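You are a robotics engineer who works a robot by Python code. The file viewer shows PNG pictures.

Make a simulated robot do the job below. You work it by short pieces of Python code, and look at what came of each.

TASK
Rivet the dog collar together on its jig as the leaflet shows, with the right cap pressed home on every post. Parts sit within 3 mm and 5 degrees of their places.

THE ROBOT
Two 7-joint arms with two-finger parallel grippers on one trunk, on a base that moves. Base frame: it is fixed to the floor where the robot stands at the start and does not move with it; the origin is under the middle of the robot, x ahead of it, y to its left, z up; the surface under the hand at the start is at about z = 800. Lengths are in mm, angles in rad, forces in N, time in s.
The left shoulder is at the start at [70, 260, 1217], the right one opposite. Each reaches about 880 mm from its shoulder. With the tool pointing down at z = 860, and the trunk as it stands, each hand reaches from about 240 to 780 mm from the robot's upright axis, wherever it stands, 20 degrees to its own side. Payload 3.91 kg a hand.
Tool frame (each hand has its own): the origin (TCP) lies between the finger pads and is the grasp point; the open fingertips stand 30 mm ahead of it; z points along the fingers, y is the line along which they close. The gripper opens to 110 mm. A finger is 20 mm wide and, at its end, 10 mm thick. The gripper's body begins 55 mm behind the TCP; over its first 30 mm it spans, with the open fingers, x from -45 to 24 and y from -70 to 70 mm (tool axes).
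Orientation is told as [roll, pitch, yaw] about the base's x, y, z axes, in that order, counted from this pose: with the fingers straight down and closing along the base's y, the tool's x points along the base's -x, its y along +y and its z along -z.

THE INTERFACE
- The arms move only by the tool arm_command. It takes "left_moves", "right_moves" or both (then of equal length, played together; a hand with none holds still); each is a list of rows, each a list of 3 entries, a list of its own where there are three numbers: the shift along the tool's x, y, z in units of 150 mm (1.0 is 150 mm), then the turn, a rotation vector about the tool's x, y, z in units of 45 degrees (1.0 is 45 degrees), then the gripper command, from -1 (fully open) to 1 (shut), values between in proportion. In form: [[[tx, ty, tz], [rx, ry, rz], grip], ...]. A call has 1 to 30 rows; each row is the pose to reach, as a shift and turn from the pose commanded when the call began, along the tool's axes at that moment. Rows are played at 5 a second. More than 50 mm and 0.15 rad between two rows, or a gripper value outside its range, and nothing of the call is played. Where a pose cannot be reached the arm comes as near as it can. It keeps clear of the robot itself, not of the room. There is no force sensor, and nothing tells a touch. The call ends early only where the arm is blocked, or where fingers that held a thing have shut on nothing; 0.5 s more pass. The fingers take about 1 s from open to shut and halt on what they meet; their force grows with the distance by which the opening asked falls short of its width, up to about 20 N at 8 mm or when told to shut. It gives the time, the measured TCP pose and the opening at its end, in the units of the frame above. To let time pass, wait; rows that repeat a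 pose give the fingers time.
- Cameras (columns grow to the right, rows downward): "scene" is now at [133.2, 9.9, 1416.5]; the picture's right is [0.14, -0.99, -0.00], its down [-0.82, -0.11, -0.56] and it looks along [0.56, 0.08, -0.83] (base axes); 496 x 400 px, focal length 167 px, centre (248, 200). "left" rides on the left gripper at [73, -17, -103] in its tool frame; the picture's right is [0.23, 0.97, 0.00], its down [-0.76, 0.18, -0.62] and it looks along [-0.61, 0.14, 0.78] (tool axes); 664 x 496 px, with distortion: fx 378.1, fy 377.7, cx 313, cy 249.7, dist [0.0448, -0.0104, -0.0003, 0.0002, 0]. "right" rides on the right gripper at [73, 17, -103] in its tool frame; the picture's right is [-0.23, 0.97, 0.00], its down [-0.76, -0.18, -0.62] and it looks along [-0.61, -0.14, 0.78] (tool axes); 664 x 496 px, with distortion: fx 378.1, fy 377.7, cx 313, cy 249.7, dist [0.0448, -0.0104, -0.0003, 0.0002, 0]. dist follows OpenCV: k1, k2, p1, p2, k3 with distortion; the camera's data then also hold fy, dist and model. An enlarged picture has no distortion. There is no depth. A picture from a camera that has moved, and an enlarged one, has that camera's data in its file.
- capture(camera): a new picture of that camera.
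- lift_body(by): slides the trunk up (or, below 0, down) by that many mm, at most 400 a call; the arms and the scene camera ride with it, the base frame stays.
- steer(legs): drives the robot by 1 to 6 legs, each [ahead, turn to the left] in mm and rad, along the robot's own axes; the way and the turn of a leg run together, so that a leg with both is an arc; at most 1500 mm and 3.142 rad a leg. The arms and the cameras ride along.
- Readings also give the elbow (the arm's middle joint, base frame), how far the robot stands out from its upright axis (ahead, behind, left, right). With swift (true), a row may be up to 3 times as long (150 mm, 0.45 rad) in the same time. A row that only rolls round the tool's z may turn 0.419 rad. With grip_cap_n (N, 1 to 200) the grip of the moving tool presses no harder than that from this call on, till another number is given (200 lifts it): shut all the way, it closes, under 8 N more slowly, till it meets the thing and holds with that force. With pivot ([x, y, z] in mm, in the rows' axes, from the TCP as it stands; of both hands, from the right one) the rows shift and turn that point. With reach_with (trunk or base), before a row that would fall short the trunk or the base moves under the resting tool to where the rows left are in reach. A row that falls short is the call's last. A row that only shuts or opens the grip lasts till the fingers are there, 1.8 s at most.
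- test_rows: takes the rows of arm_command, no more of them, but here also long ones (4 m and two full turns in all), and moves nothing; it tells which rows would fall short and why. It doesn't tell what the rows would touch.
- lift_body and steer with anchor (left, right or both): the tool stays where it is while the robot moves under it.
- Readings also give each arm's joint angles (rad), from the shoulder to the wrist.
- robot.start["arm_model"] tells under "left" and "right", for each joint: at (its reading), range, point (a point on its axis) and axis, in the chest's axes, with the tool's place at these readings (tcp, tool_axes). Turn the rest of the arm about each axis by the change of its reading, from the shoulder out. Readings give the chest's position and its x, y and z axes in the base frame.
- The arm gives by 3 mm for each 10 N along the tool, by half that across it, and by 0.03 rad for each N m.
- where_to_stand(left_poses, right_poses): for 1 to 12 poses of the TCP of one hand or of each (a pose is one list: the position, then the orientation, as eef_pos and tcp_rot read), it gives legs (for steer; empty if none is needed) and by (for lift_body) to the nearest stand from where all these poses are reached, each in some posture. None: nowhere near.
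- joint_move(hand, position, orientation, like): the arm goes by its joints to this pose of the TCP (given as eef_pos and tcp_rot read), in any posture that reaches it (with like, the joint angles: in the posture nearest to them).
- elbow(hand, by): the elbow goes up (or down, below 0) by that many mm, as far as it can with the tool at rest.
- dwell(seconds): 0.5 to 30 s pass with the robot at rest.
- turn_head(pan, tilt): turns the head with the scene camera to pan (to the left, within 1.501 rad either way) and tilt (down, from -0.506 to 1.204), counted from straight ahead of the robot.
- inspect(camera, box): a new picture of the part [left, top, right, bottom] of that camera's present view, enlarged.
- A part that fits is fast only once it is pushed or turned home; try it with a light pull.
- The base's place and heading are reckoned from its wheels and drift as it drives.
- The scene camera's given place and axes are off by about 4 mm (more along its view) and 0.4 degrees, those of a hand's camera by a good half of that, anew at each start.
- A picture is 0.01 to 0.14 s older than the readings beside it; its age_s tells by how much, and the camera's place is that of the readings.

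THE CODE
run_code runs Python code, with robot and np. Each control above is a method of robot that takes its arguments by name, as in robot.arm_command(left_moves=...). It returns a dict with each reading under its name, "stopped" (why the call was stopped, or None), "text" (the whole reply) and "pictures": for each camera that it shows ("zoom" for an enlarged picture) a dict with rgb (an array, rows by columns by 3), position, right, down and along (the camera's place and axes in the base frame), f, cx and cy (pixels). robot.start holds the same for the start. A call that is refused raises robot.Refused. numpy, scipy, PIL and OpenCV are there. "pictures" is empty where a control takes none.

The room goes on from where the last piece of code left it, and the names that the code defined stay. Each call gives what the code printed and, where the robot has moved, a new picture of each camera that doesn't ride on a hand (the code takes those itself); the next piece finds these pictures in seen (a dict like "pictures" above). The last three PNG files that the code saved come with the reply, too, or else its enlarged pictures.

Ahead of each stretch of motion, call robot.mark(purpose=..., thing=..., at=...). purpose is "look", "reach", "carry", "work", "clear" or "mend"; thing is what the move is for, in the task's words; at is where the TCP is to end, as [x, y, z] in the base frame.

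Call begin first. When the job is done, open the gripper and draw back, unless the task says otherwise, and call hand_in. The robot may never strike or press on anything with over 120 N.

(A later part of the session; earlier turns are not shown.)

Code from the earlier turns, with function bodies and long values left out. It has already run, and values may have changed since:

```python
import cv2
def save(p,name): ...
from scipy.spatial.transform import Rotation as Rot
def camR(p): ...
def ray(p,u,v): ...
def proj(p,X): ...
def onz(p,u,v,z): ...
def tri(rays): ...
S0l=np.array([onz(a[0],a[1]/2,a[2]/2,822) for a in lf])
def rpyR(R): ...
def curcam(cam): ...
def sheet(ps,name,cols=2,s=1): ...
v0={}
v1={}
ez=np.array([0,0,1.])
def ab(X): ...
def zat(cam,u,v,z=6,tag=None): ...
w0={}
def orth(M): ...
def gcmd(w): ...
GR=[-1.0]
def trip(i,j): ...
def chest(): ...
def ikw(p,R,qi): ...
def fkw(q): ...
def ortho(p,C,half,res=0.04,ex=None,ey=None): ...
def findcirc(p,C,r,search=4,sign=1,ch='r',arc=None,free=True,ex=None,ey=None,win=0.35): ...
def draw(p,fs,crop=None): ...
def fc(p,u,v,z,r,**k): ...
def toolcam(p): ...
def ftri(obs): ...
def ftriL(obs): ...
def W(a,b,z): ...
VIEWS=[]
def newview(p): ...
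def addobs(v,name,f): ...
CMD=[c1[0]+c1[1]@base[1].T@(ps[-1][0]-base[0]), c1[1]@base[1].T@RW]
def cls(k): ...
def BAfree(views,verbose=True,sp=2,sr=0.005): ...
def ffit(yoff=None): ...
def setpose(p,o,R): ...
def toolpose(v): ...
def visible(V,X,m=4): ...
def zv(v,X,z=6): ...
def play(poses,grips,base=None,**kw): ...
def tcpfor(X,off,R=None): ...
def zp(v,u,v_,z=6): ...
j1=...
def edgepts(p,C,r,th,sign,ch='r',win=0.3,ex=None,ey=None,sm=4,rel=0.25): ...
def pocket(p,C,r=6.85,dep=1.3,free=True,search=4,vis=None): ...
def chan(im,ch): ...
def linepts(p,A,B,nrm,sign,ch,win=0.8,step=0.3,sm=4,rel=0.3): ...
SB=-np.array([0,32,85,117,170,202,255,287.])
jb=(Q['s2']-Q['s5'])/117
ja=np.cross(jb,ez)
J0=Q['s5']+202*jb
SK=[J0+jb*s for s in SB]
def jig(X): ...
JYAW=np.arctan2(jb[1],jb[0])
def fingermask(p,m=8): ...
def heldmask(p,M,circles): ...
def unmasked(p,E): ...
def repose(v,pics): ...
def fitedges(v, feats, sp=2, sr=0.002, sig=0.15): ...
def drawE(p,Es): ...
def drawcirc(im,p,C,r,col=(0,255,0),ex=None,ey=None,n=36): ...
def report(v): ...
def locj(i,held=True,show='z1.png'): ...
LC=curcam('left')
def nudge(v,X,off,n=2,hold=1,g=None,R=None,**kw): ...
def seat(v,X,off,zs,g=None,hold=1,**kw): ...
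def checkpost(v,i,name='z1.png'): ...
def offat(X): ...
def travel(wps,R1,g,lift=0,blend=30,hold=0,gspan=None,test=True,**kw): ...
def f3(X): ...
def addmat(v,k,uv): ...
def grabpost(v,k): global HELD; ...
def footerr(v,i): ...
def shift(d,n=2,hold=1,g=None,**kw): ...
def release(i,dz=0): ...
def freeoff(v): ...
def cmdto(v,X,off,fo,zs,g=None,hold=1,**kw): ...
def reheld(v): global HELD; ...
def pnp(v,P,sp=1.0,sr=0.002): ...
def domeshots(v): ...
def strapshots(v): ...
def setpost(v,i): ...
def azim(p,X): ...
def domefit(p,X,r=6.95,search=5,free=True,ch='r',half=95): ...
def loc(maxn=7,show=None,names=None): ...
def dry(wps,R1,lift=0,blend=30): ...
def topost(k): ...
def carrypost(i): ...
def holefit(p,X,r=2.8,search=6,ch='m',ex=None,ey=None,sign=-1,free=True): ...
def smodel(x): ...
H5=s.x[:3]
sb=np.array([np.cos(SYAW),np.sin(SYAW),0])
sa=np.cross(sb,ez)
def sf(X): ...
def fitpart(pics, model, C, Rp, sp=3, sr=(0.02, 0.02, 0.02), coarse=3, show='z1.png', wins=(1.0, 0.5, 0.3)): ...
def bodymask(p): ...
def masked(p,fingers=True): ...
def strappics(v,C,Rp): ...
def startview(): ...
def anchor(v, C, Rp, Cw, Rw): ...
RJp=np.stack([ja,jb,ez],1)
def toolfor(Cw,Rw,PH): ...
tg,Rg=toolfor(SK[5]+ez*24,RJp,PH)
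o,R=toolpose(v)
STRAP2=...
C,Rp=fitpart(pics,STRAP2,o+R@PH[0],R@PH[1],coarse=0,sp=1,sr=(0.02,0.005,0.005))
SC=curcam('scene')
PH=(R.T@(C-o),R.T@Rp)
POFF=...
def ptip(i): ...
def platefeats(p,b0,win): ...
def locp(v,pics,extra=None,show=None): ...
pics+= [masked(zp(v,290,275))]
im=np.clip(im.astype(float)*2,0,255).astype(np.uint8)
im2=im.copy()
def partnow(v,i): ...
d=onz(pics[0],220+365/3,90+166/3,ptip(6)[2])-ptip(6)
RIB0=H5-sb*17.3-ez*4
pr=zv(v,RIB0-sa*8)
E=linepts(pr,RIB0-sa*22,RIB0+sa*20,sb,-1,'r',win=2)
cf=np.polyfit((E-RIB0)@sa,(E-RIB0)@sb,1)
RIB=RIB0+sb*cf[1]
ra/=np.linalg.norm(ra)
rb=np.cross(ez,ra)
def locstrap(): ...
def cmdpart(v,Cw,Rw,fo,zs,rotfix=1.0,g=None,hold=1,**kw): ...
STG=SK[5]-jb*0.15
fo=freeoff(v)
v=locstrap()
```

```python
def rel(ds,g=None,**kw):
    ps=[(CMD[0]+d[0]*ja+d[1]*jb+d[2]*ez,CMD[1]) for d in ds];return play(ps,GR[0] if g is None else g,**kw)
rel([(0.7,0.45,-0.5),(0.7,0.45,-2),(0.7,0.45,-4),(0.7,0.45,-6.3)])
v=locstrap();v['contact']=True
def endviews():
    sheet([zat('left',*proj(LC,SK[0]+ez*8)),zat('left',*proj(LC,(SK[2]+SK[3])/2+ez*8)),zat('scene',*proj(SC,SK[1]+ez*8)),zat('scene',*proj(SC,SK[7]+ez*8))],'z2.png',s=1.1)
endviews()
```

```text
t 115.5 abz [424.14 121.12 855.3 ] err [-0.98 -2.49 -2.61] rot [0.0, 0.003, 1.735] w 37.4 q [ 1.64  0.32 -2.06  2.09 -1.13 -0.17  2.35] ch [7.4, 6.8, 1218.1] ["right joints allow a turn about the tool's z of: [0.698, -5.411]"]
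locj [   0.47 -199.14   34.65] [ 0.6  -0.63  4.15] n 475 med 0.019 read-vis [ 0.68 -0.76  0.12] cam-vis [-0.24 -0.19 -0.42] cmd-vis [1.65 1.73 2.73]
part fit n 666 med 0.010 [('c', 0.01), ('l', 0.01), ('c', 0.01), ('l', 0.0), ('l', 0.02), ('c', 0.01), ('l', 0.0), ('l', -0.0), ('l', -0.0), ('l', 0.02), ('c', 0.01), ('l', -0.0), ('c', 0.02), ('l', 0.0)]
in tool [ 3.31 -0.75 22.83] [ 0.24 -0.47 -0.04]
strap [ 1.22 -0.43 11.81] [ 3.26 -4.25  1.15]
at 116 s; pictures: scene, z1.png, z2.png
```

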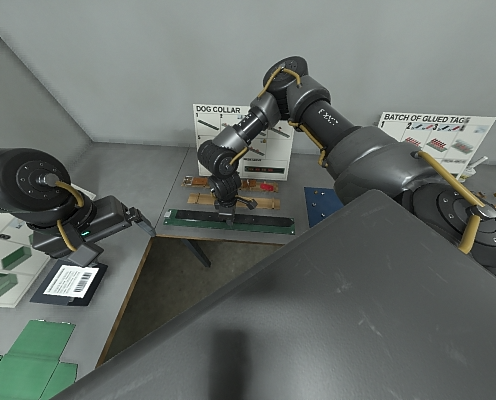

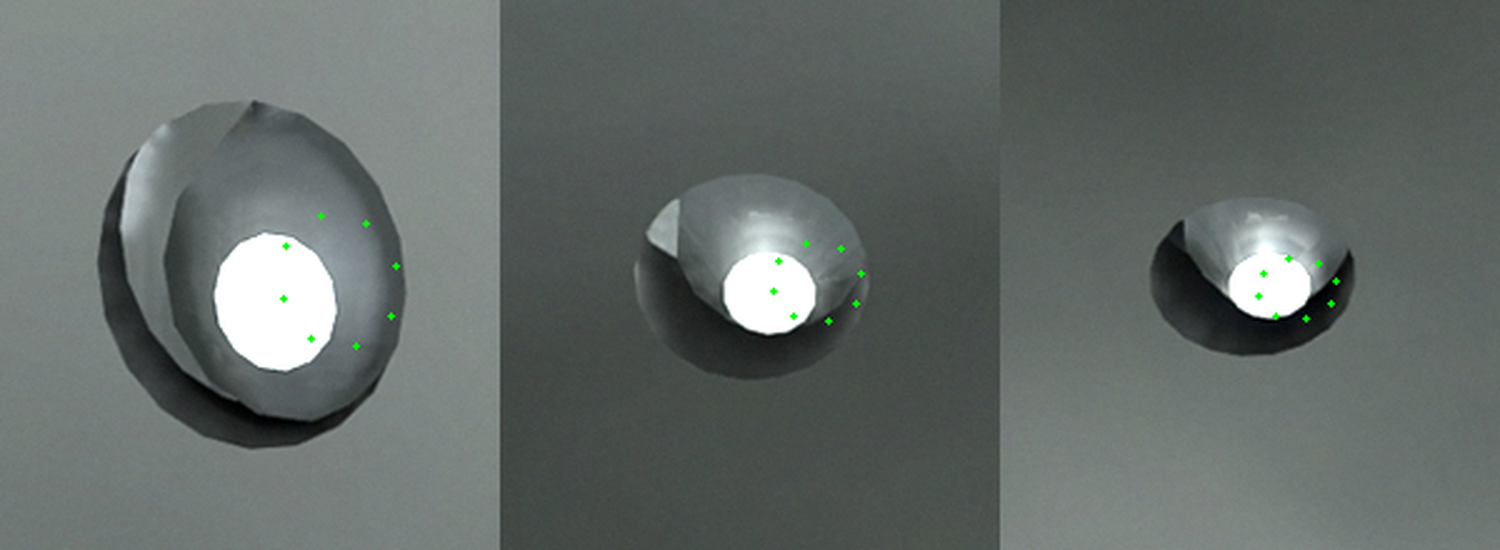

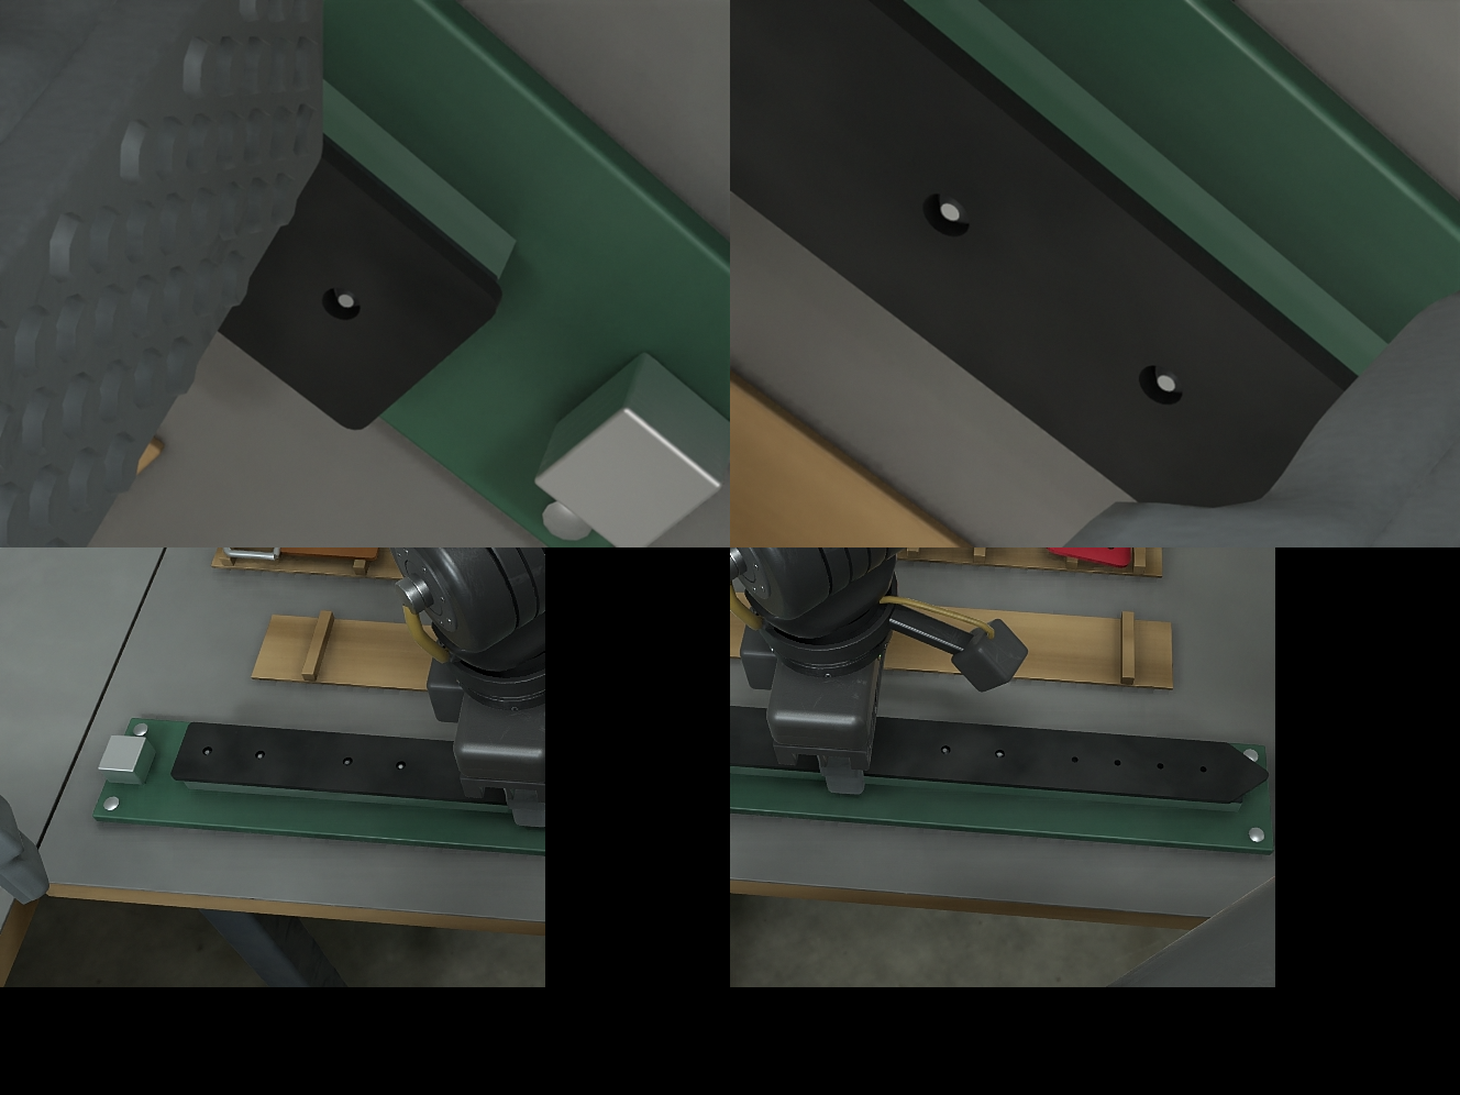

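```python
rel([(-0.8,0,-0.8),(-0.8,0,-2.8),(-0.8,0,-5)])
v=locstrap();v['contact']=True;endviews()
```

```text
t 116.6 abz [422.45 123.56 849.2 ] err [-1.87 -0.07 -3.71] rot [0.0, 0.004, 1.733] w 37.4 q [ 1.62  0.31 -2.06  2.08 -1.13 -0.18  2.34] ch [7.5, 6.8, 1218.1] ["right joints allow a turn about the tool's z of: [0.698, -5.411]"]
locj [  -0.19 -197.91   28.96] [ 0.73 -0.02  3.57] n 434 med 0.019 read-vis [-0.39  0.44 -0.29] cam-vis [-0.16  1.3   0.44] cmd-vis [1.48 0.5  3.42]
part fit n 637 med 0.019 [('c', -0.05), ('l', 0.02), ('c', 0.0), ('l', -0.0), ('l', 0.01), ('c', 0.0), ('l', -0.0), ('l', -0.01), ('l', 0.0), ('l', -0.0), ('c', 0.0), ('l', 0.0), ('c', -0.01), ('l', -0.02)]
in tool [ 3.35 -0.74 22.78] [ 0.48  0.03 -0.14]
strap [0.55 0.74 6.18] [ 2.89 -3.63  0.47]
at 117 s; pictures: scene, z1.png, z2.png
```

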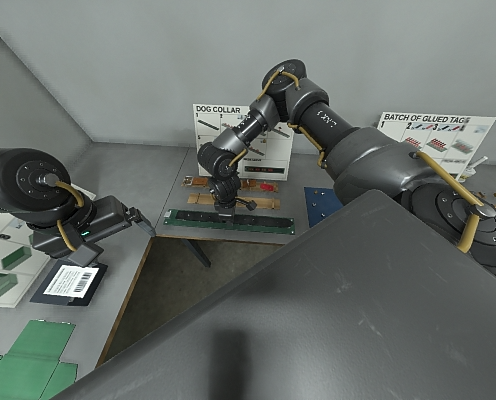

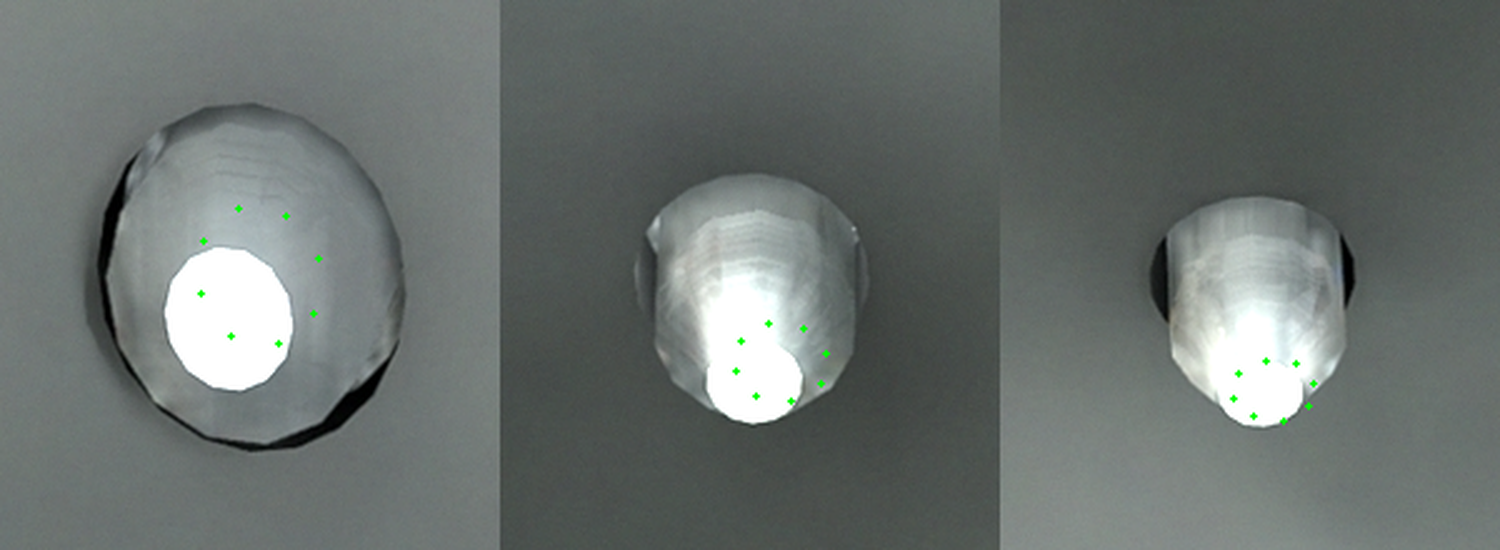

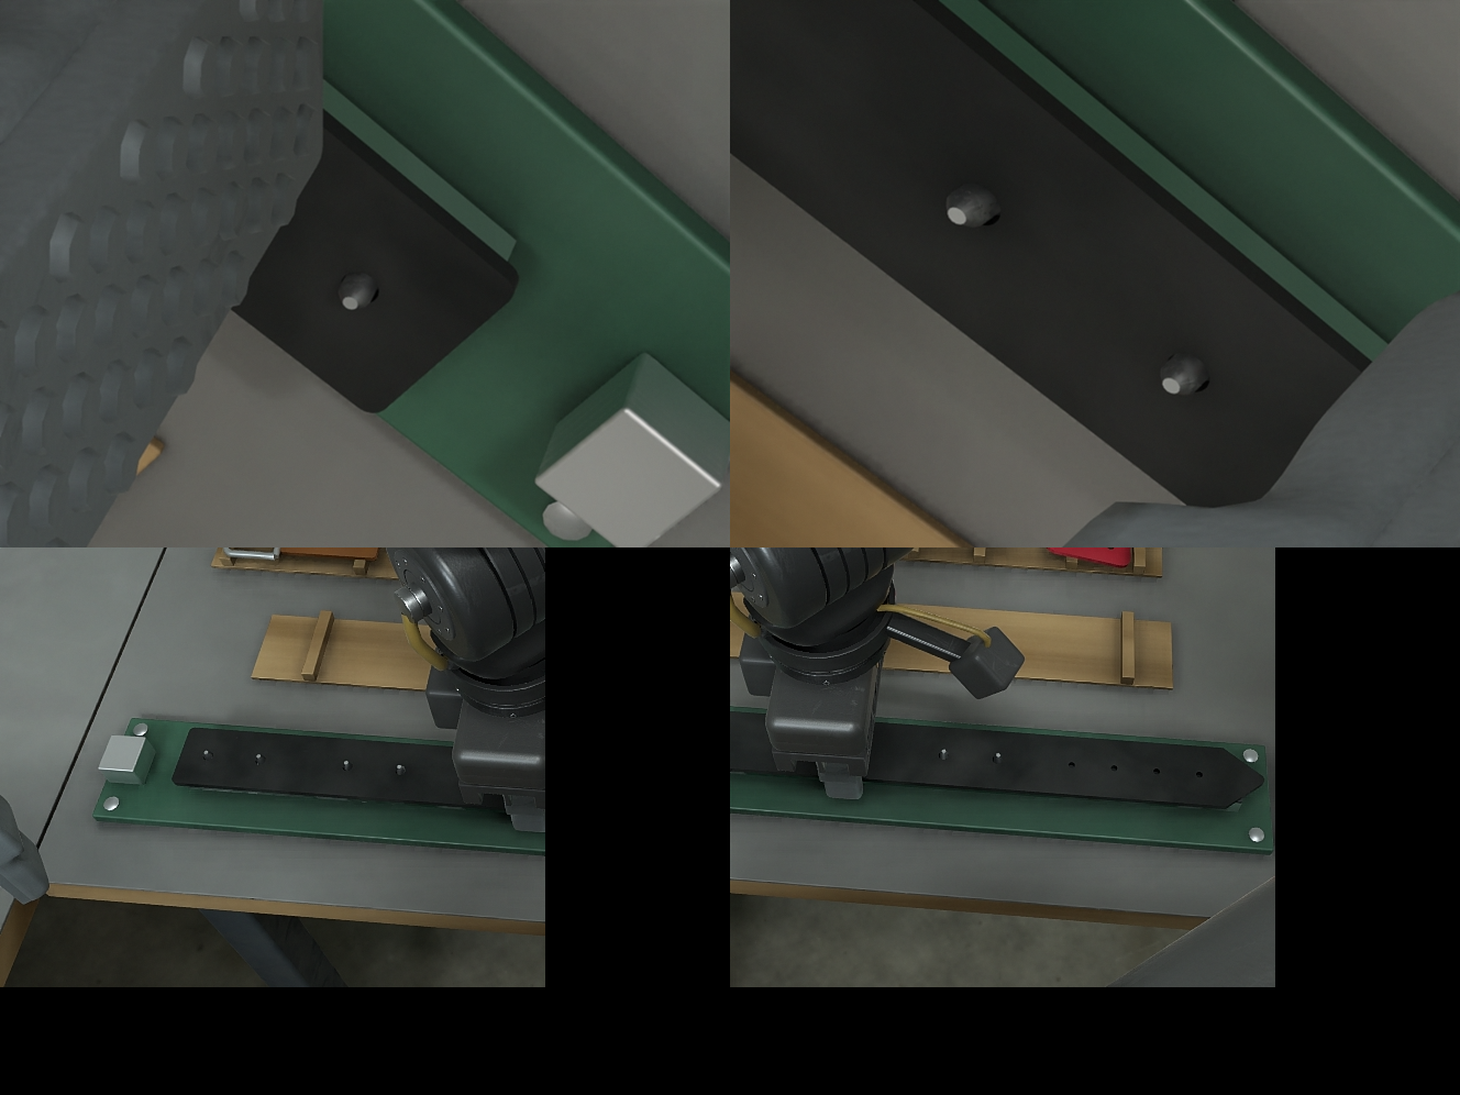

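```python
rel([(-0.3,-0.7,-1.0),(-0.3,-0.7,-3.0)])
v=locstrap();v['contact']=True;endviews()
```

```text
t 117.5 abz [423.55 122.34 847.8 ] err [-0.45 -0.59 -2.11] rot [-0.001, 0.006, 1.733] w 37.4 q [ 1.62  0.31 -2.06  2.08 -1.13 -0.19  2.34] ch [7.3, 6.8, 1218.2] ["right joints allow a turn about the tool's z of: [0.698, -5.411]"]
locj [  -0.51 -199.17   26.72] [0.19 0.25 3.96] n 413 med 0.018 read-vis [1.06 0.48 0.54] cam-vis [ 0.24 -0.05  0.31] cmd-vis [1.52 1.07 2.65]
part fit n 608 med 0.015 [('c', -0.01), ('l', 0.01), ('c', -0.01), ('l', -0.0), ('l', 0.01), ('c', -0.01), ('l', -0.0), ('l', 0.0), ('l', -0.0), ('l', -0.0), ('c', 0.0), ('l', -0.0), ('c', 0.0), ('l', 0.0)]
in tool [ 3.33 -0.75 22.82] [-1.39 -0.67 -0.1 ]
strap [ 0.25 -0.51  3.91] [ 0.75 -4.87  0.9 ]
at 117 s; pictures: scene, z1.png, z2.png
```

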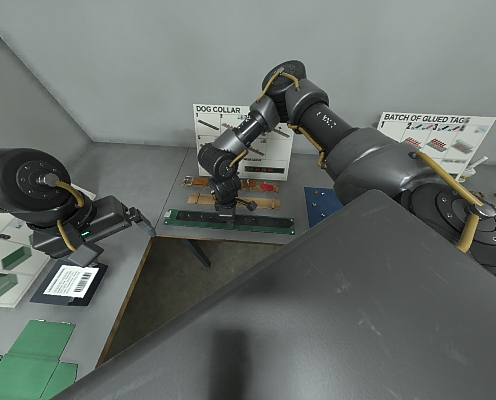

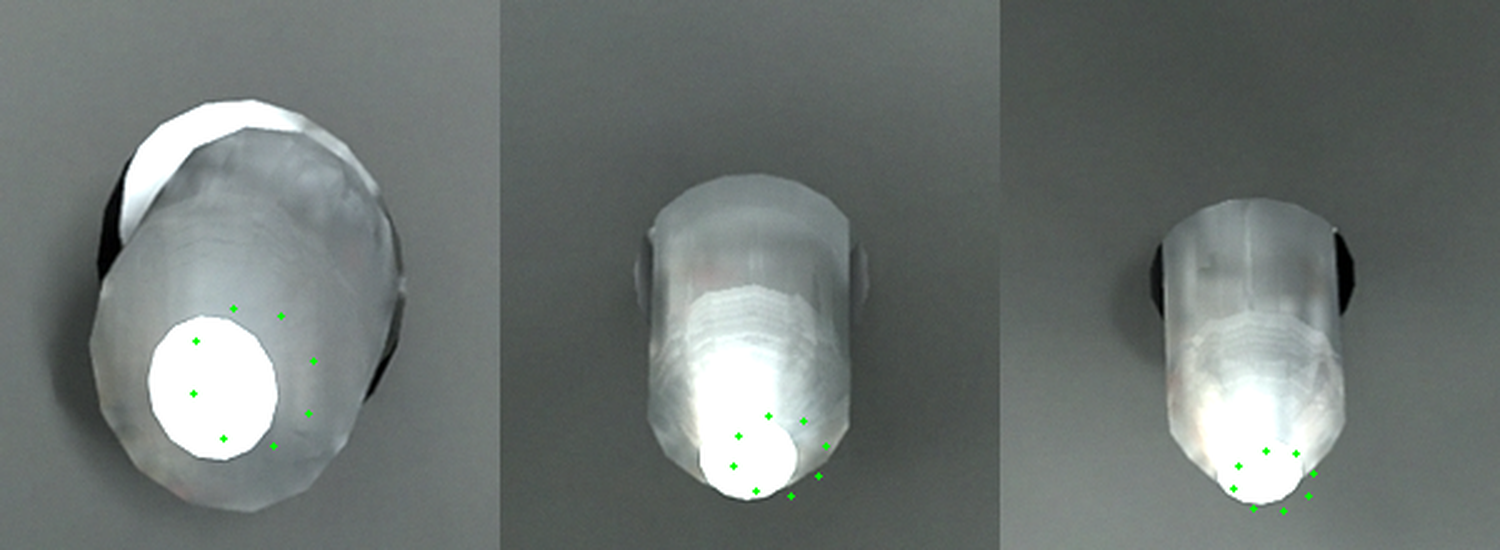

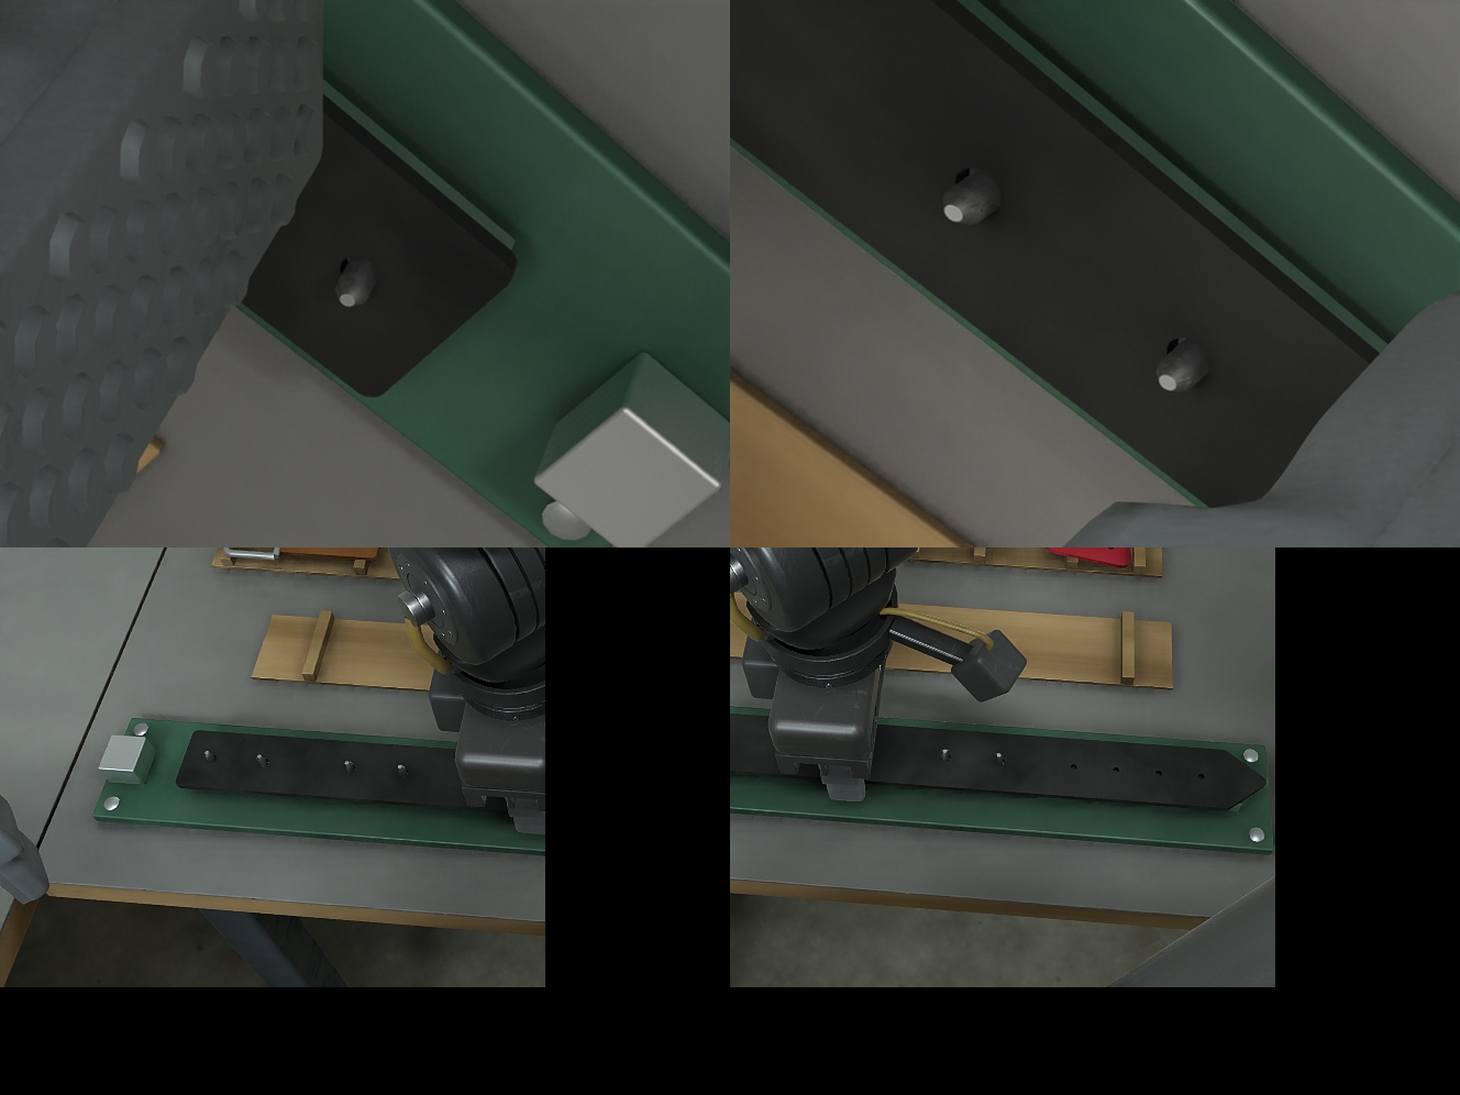

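```python
robot.mark(purpose='clear',thing='strap',at=f3(SK[5]+ez*75))
rel([(0,0,0.3)],g=gcmd(56))
v=locstrap()
def w0p(k): return setpose(w0[k],VIEWS[0]['ov'],VIEWS[0]['Rv'])
# left start view, re-registered on the jig
C0s=np.array([pocket(v0['s%d'%i],S0l[i],search=12)['C'] for i in range(8)])
def regis(Cs):
    d=Cs[0]-Cs[7];an=JYAW-np.arctan2(d[1],d[0]);Rz=Rot.from_euler('z',an).as_matrix();t=np.mean(SK,0)-Rz@Cs.mean(0)
    return lambda p:setpose(p,Rz@p['position']+t,Rz@orth(camR(p)))
reg0=regis(C0s);reg1=regis(np.array([pocket(v1['s%d'%i],S0l[i],search=12)['C'] for i in range(8)]))
def t2(*o): X,e_=tri([ray(p,u,w) for p,u,w in o]);print(ab(X),e_);return X
hA=[t2((w0p('tabA'),137/.9,668/.9-498),(reg0(v0['tabA']),255,240)),t2((w0p('tabA'),321/.9,687/.9-498),(reg0(v0['tabA']),403,270))]
hB=[t2((w0p('tabB'),1548/.9-1328,711/.9-498),(reg0(v0['tabB']),916-664,263),(j1['tabB'],239,677-498)),t2((w0p('tabB'),1693/.9-1328,699/.9-498),(reg0(v0['tabB']),1060-664,238),(j1['tabB'],457,849-498))]
hD=[t2((w0p('tabD'),750/.9-664,692/.9-498),(reg0(v0['tabD']),260,757-498)),t2((w0p('tabD'),898/.9-664,689/.9-498),(reg0(v0['tabD']),408,737-498))]
def frame2(h):
    y=h[1]-h[0];print('len',np.linalg.norm(y));y/=np.linalg.norm(y);x=np.cross(y,ez);x/=np.linalg.norm(x);R_=np.stack([x,y,np.cross(x,y)],1);print('rot',Rot.from_matrix(RJp.T@R_).as_rotvec());return (h[0]+h[1])/2,R_
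TAB=dict(A=frame2(hA),B=frame2(hB),D=frame2(hD))
def grid(p,C,R_,half=(28,42),res=0.1):
    im,gx,gy=ortho(p,C,half,res,R_[:,0],R_[:,1]);im=im.copy()
    for x in np.arange(-50,51,5):
        for y in np.arange(-100,101,5):
            cv2.circle(im,(int(round((x+half[0])/res)),int(round((y+half[1])/res))),2 if x%10==0 and y%10==0 else 1,(255,255,0) if x and y else (0,255,255),-1)
    return im
sheet([grid(w0p('tabA'),*TAB['A']),grid(j1['tabB'],*TAB['B']),grid(w0p('tabD'),*TAB['D'])],'z1.png',cols=3)
sheet([v1['buck'],v1['buck2']],'z2.png')
```

```text
t 118.0 abz [424.47 121.26 848.4 ] err [ 0.47 -1.67 -1.81] rot [0.0, 0.006, 1.733] w 55.5 q [ 1.62  0.32 -2.06  2.07 -1.13 -0.19  2.34] ch [7.4, 6.9, 1218.1] ["right joints allow a turn about the tool's z of: [0.698, -5.411]"]
locj [   0.03 -199.84   26.  ] [1.72 3.58 2.65] n 437 med 0.019 read-vis [1.46 0.08 1.87] cam-vis [-1.67  1.3   0.86] cmd-vis [0.99 1.75 3.68]
part fit n 768 med 0.011 [('c', -0.01), ('l', 0.02), ('c', -0.03), ('l', 0.0), ('l', 0.02), ('c', -0.01), ('l', -0.0), ('l', -0.0), ('l', 0.0), ('l', 0.0), ('c', -0.06), ('l', 0.0), ('l', 0.0)]
in tool [ 2.99 -0.3  22.16] [-1.14 -1.74  0.29]
strap [ 0.3  -0.91  3.85] [-2.34 -4.42 -0.01]
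[602.76 -36.04 807.97] [0.63, 0.63]
[603.31  -5.14 815.91] [0.6, 0.6]
[606.43 158.13 815.26] [0.47, 0.27, 0.24]
[605.6  189.37 807.08] [0.45, 0.29, 0.23]
[617.79  46.55 816.24] [0.5, 0.5]
[618.75  77.56 807.63] [0.5, 0.5]
len 31.90534114745196
rot [0.25 0.   0.  ]
len 32.307295397595176
rot [-0.26 -0.01  0.05]
len 32.19717718273853
rot [-0.27  0.   -0.01]
at 118 s; pictures: scene, z1.png, z2.png
```

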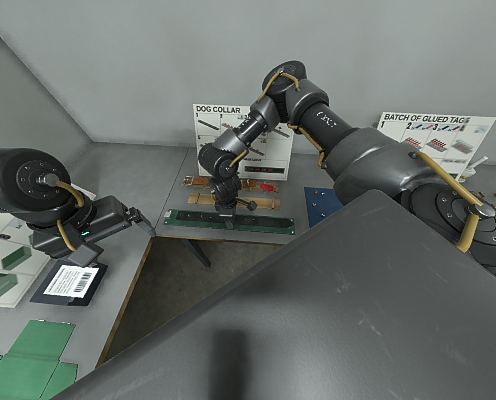

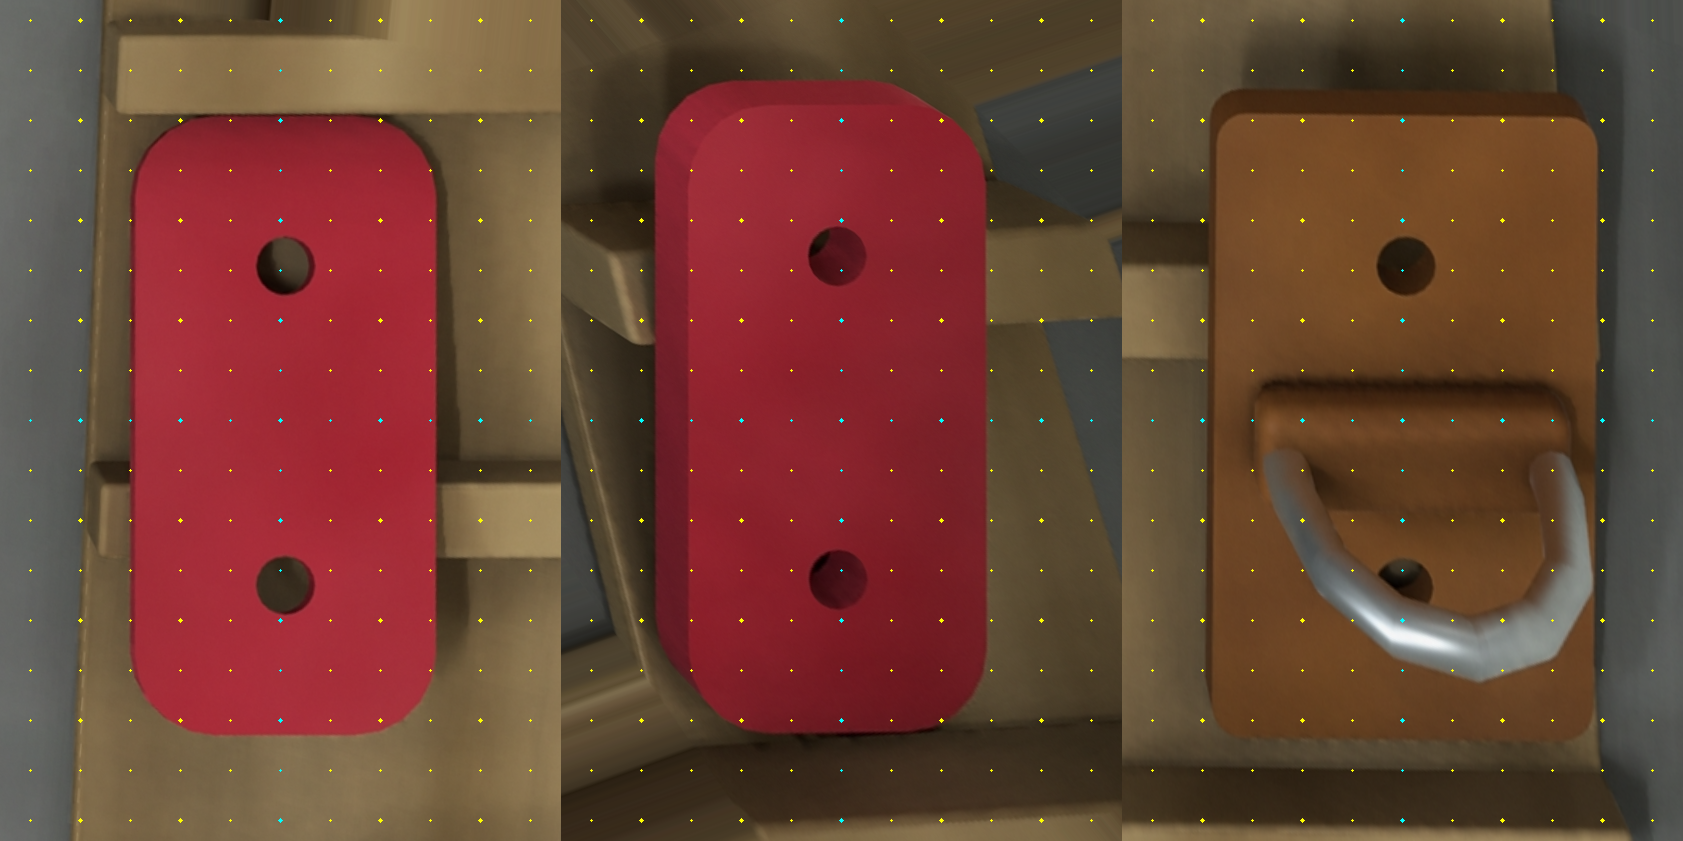

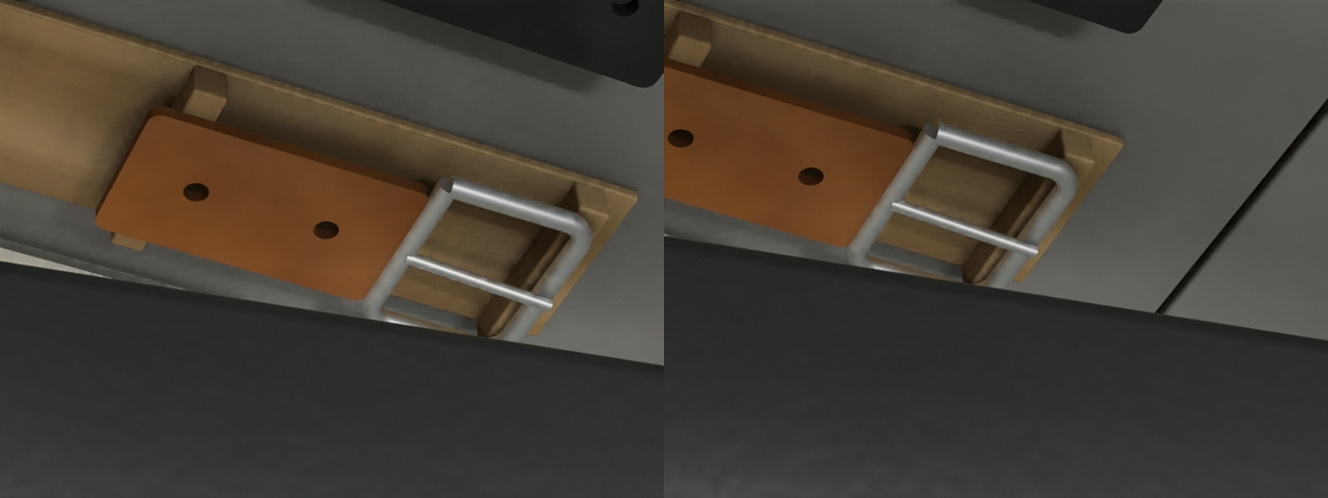

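```python
print('leaflet foot',ab(onz(w0p('tabD'),700/.9-664,890/.9-498,800)),ab(onz(reg0(v0['tabD']),330,857-498,800)),ab(onz(reg0(v0['tabB']),300,410,800)))
hK=[onz(reg1(v1['buck']),196,191,813.8),onz(reg1(v1['buck']),326,230,813.8)];TAB['K']=frame2(hK);print(ab(TAB['K'][0]))
sheet([grid(reg1(v1['buck']),TAB['K'][0]+TAB['K'][1][:,1]*20,TAB['K'][1],half=(32,65),res=0.15)],'z1.png',cols=1)
RH=np.array([[0.003,-1,0.0024],[-1,-0.003,0.003],[-0.003,-0.0024,-1]]);RH=orth(RH)
tg,Rg=toolfor(*TAB['D'],(np.array([8.5,-0.75,25.8]),RH));print(ab(tg),rpyR(Rg));n_=TAB['D'][1][:,2]
print(dry([tg+n_*50,tg+n_*9],Rg,45,22))
```

```text
leaflet foot [659.48  56.54 800.  ] [660.29  62.33 800.  ] [661.27 180.39 800.  ]
len 32.095393368683
rot [ 0.    0.   -0.01]
[616.12 291.25 813.8 ]
[618.04  77.21 834.49] [0.   0.27 1.72]
(11, 'every row is in reach')
at 118 s; pictures: scene, z1.png
```

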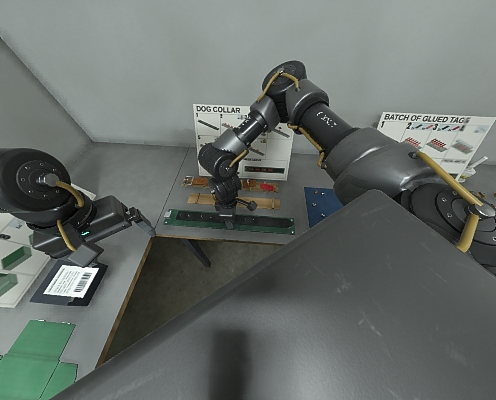

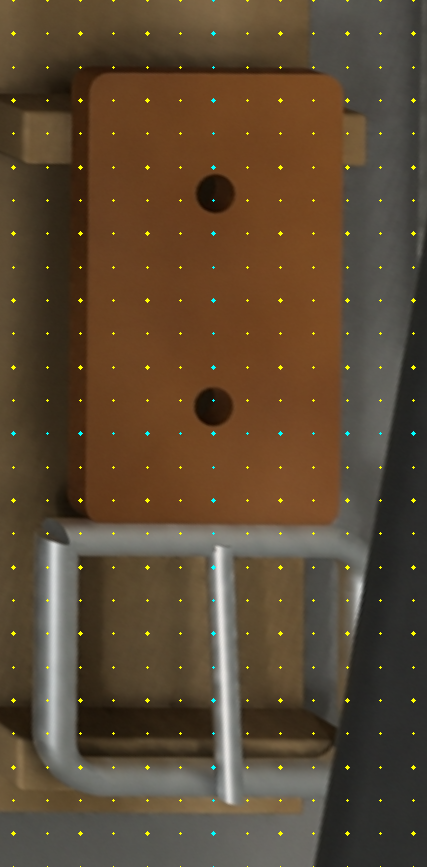

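```python
def tabmodel(hw,y0,y1,cr,ch,ends=(True,True)):
    L=[(hw,y0+cr,hw,y1-cr,1,0,1,ch),(-hw,y0+cr,-hw,y1-cr,-1,0,1,ch)]
    return dict(holes=[(0,-16,2.935,'r',-1),(0,16,2.935,'r',-1)],lines=L)
_chan2=chan
def chan(im,ch):
    if ch=='rg': im=im.astype(np.float32); return 200*(im[...,0]-im[...,1])/(im[...,0]+im[...,1]+25)
    return _chan2(im,ch)
MOD=dict(D=tabmodel(19.0,-31,31,5,'rg'),K=tabmodel(19.0,-34,33,5,'rg'),A=tabmodel(15.0,-31,31,9,'rg'));MOD['B']=MOD['A']
def tabpics(v,C,Rp,k):
    hw=MOD[k]['lines'][0][0];return [masked(zv(v,C+Rp@np.array(x))) for x in [(hw-9,-16,0),(-hw+9,-16,0),(hw-9,16,0),(-hw+9,16,0)]]
def seetab(v,k,C,Rp,**kw):
    pics=tabpics(v,C,Rp,k);C2,R2=fitpart(pics,MOD[k],C,Rp,**kw);o,R=toolpose(v);ph=(R.T@(C2-o),R.T@R2)
    print('tab',ab(C2),'shift',ab(C2-C),'rot',Rot.from_matrix(RJp.T@R2).as_rotvec()*1000,'in tool',ph[0],Rot.from_matrix(RH.T@ph[1]).as_rotvec()*1000);v['pics']=pics;return C2,R2,ph
robot.mark(purpose='reach',thing='ring tab',at=f3(tg))
travel([tg+n_*52,tg+n_*9],Rg,gcmd(50),lift=45,blend=22,gspan=(0.3,0.6),rspan=(0.1,0.85))
v=startview();C,Rp,ph=seetab(v,'D',*TAB['D'],sr=(0.02,0.005,0.02));save(v['V'],'z2.png')
```

```text
t 120.7 abz [619.56  80.07 843.3 ] err [-0.27 -0.83 -2.82] rot [0.003, 0.274, 1.72] w 49.7 q [ 1.67  0.35 -2.26  1.4  -1.2   0.23  1.68] ch [7.4, 6.7, 1218.0] ["right joints allow a turn about the tool's z of: [1.396, -4.712]"]
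part fit n 647 med 0.020 [('c', -0.01), ('l', 0.02), ('c', -0.01), ('l', -0.02), ('c', 0.02), ('l', 0.02), ('c', 0.0), ('l', 0.02)]
tab [618.84  60.69 812.12] shift [ 0.57 -1.36  0.19] rot [-272.24   -3.86   -2.56] in tool [ 9.11  1.52 33.2 ] [-4.25 -7.22  8.44]
at 121 s; pictures: scene, z1.png, z2.png
```

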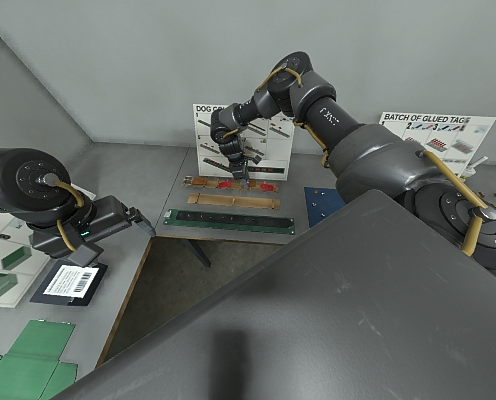

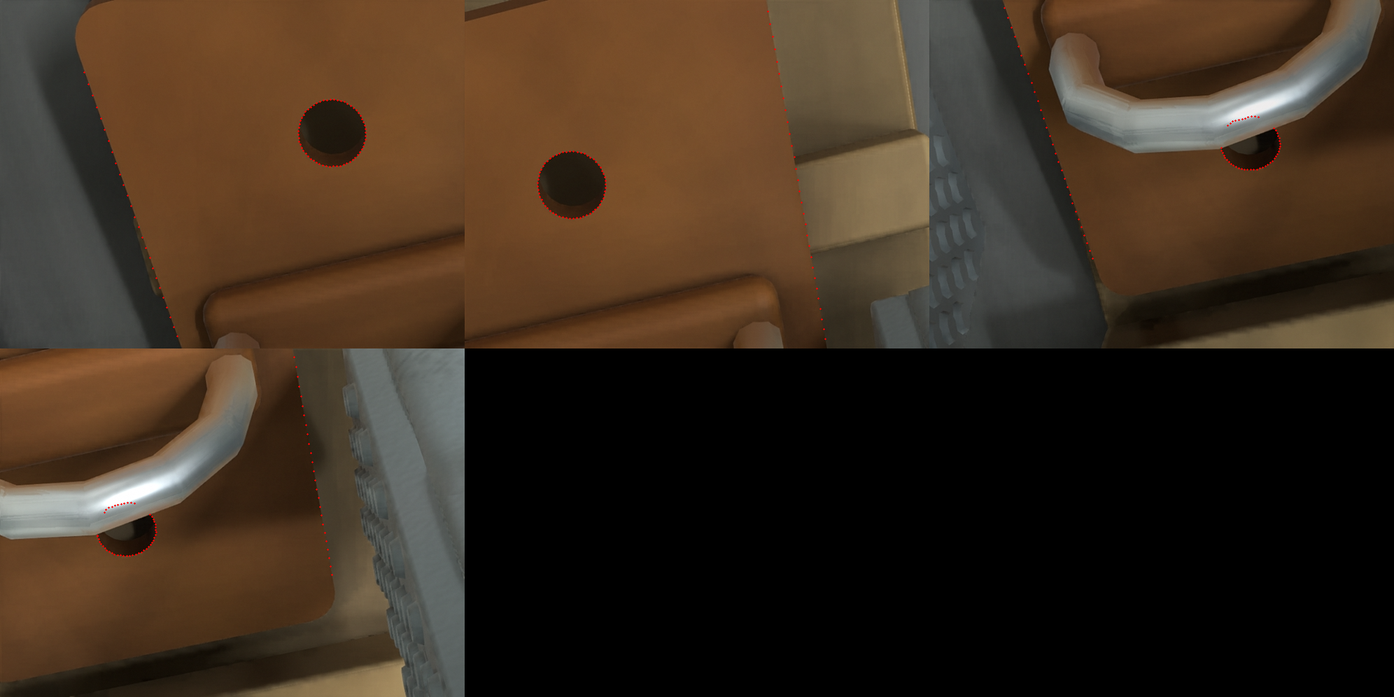

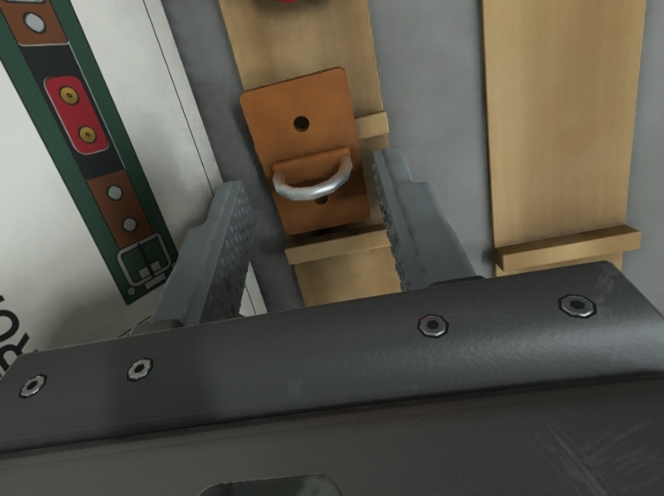

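```python
p=v['pics'][0];X=C+Rp@[0,-16,-3]
f=findcirc(p,X,2.935,search=0,sign=-1,arc=[40,140],free=False,ex=Rp[:,0],ey=Rp[:,1],win=0.5);o_,d_=ray(p,*f['uv']);ol=Rp.T@(o_-C);dl=Rp.T@d_;print('thick',(ol+dl*(-16-ol[1])/dl[1]))
print('rib edge',Rp.T@(onz(v['pics'][1],870/.7-664,239/.7,810.6)-C))
sheet([zp(v,75,100,3),zp(v,120,230,3)],'z1.png',s=1.2)
```

```text
thick [ -0.03 -16.    -2.98]
rib edge [-24.48  -4.04  -2.6 ]
at 121 s; pictures: z1.png
```

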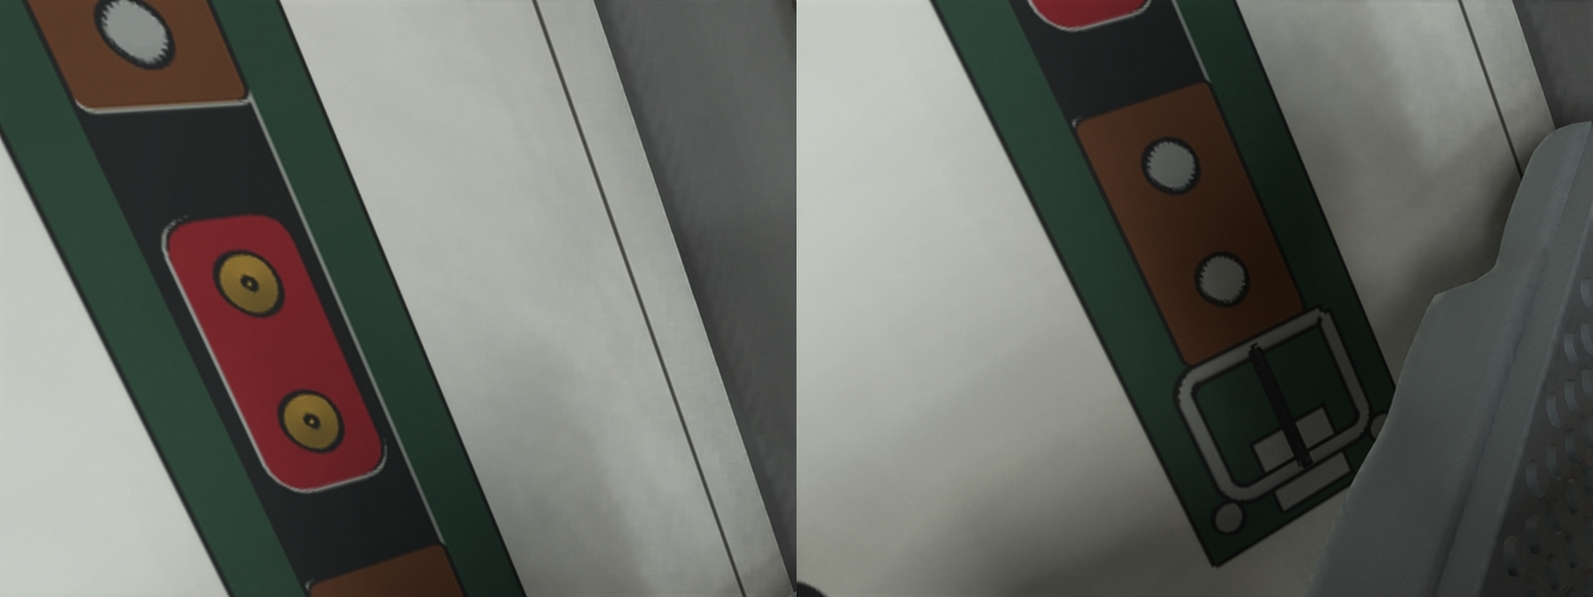

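```python
def grabtab(v,k,C,Rp,off,w0_,w1_):
    global PH
    base=toolpose(v);tg,Rg=toolfor(C,Rp,(np.array(off),RH));n_=Rp[:,2];h=(base[0]-tg)@n_
    play([(tg+n_*h*0.6,Rg),(tg+n_*h*0.15,Rg),(tg,Rg),(tg,Rg)],[gcmd(w0_),gcmd(w0_),gcmd(w1_),1],base)
    v=startview();o,R=toolpose(v);C,Rp,PH=seetab(v,k,o+R@np.array(off),R@RH,sr=(0.02,0.005,0.01));return v
v=grabtab(v,'D',C,Rp,[9,-0.75,25.8],50,45)
```

```text
t 122.2 abz [617.8   79.37 837.4 ] err [-0.58  3.01  2.88] rot [-0.002, 0.284, 1.728] w 37.3 q [ 1.66  0.34 -2.27  1.4  -1.2   0.21  1.68] ch [7.4, 6.8, 1217.9] ["right joints allow a turn about the tool's z of: [1.396, -4.712]"]
part fit n 532 med 0.019 [('c', -0.01), ('l', 0.0), ('c', -0.01), ('l', 0.0), ('c', -0.01), ('l', 0.02), ('c', -0.01)]
tab [617.34  62.02 813.69] shift [-0.   -0.49 -0.74] rot [-268.22   -3.58   -0.7 ] in tool [ 9.27 -0.76 26.65] [ 7.97 -2.39  1.8 ]
at 122 s; pictures: scene, z1.png
```

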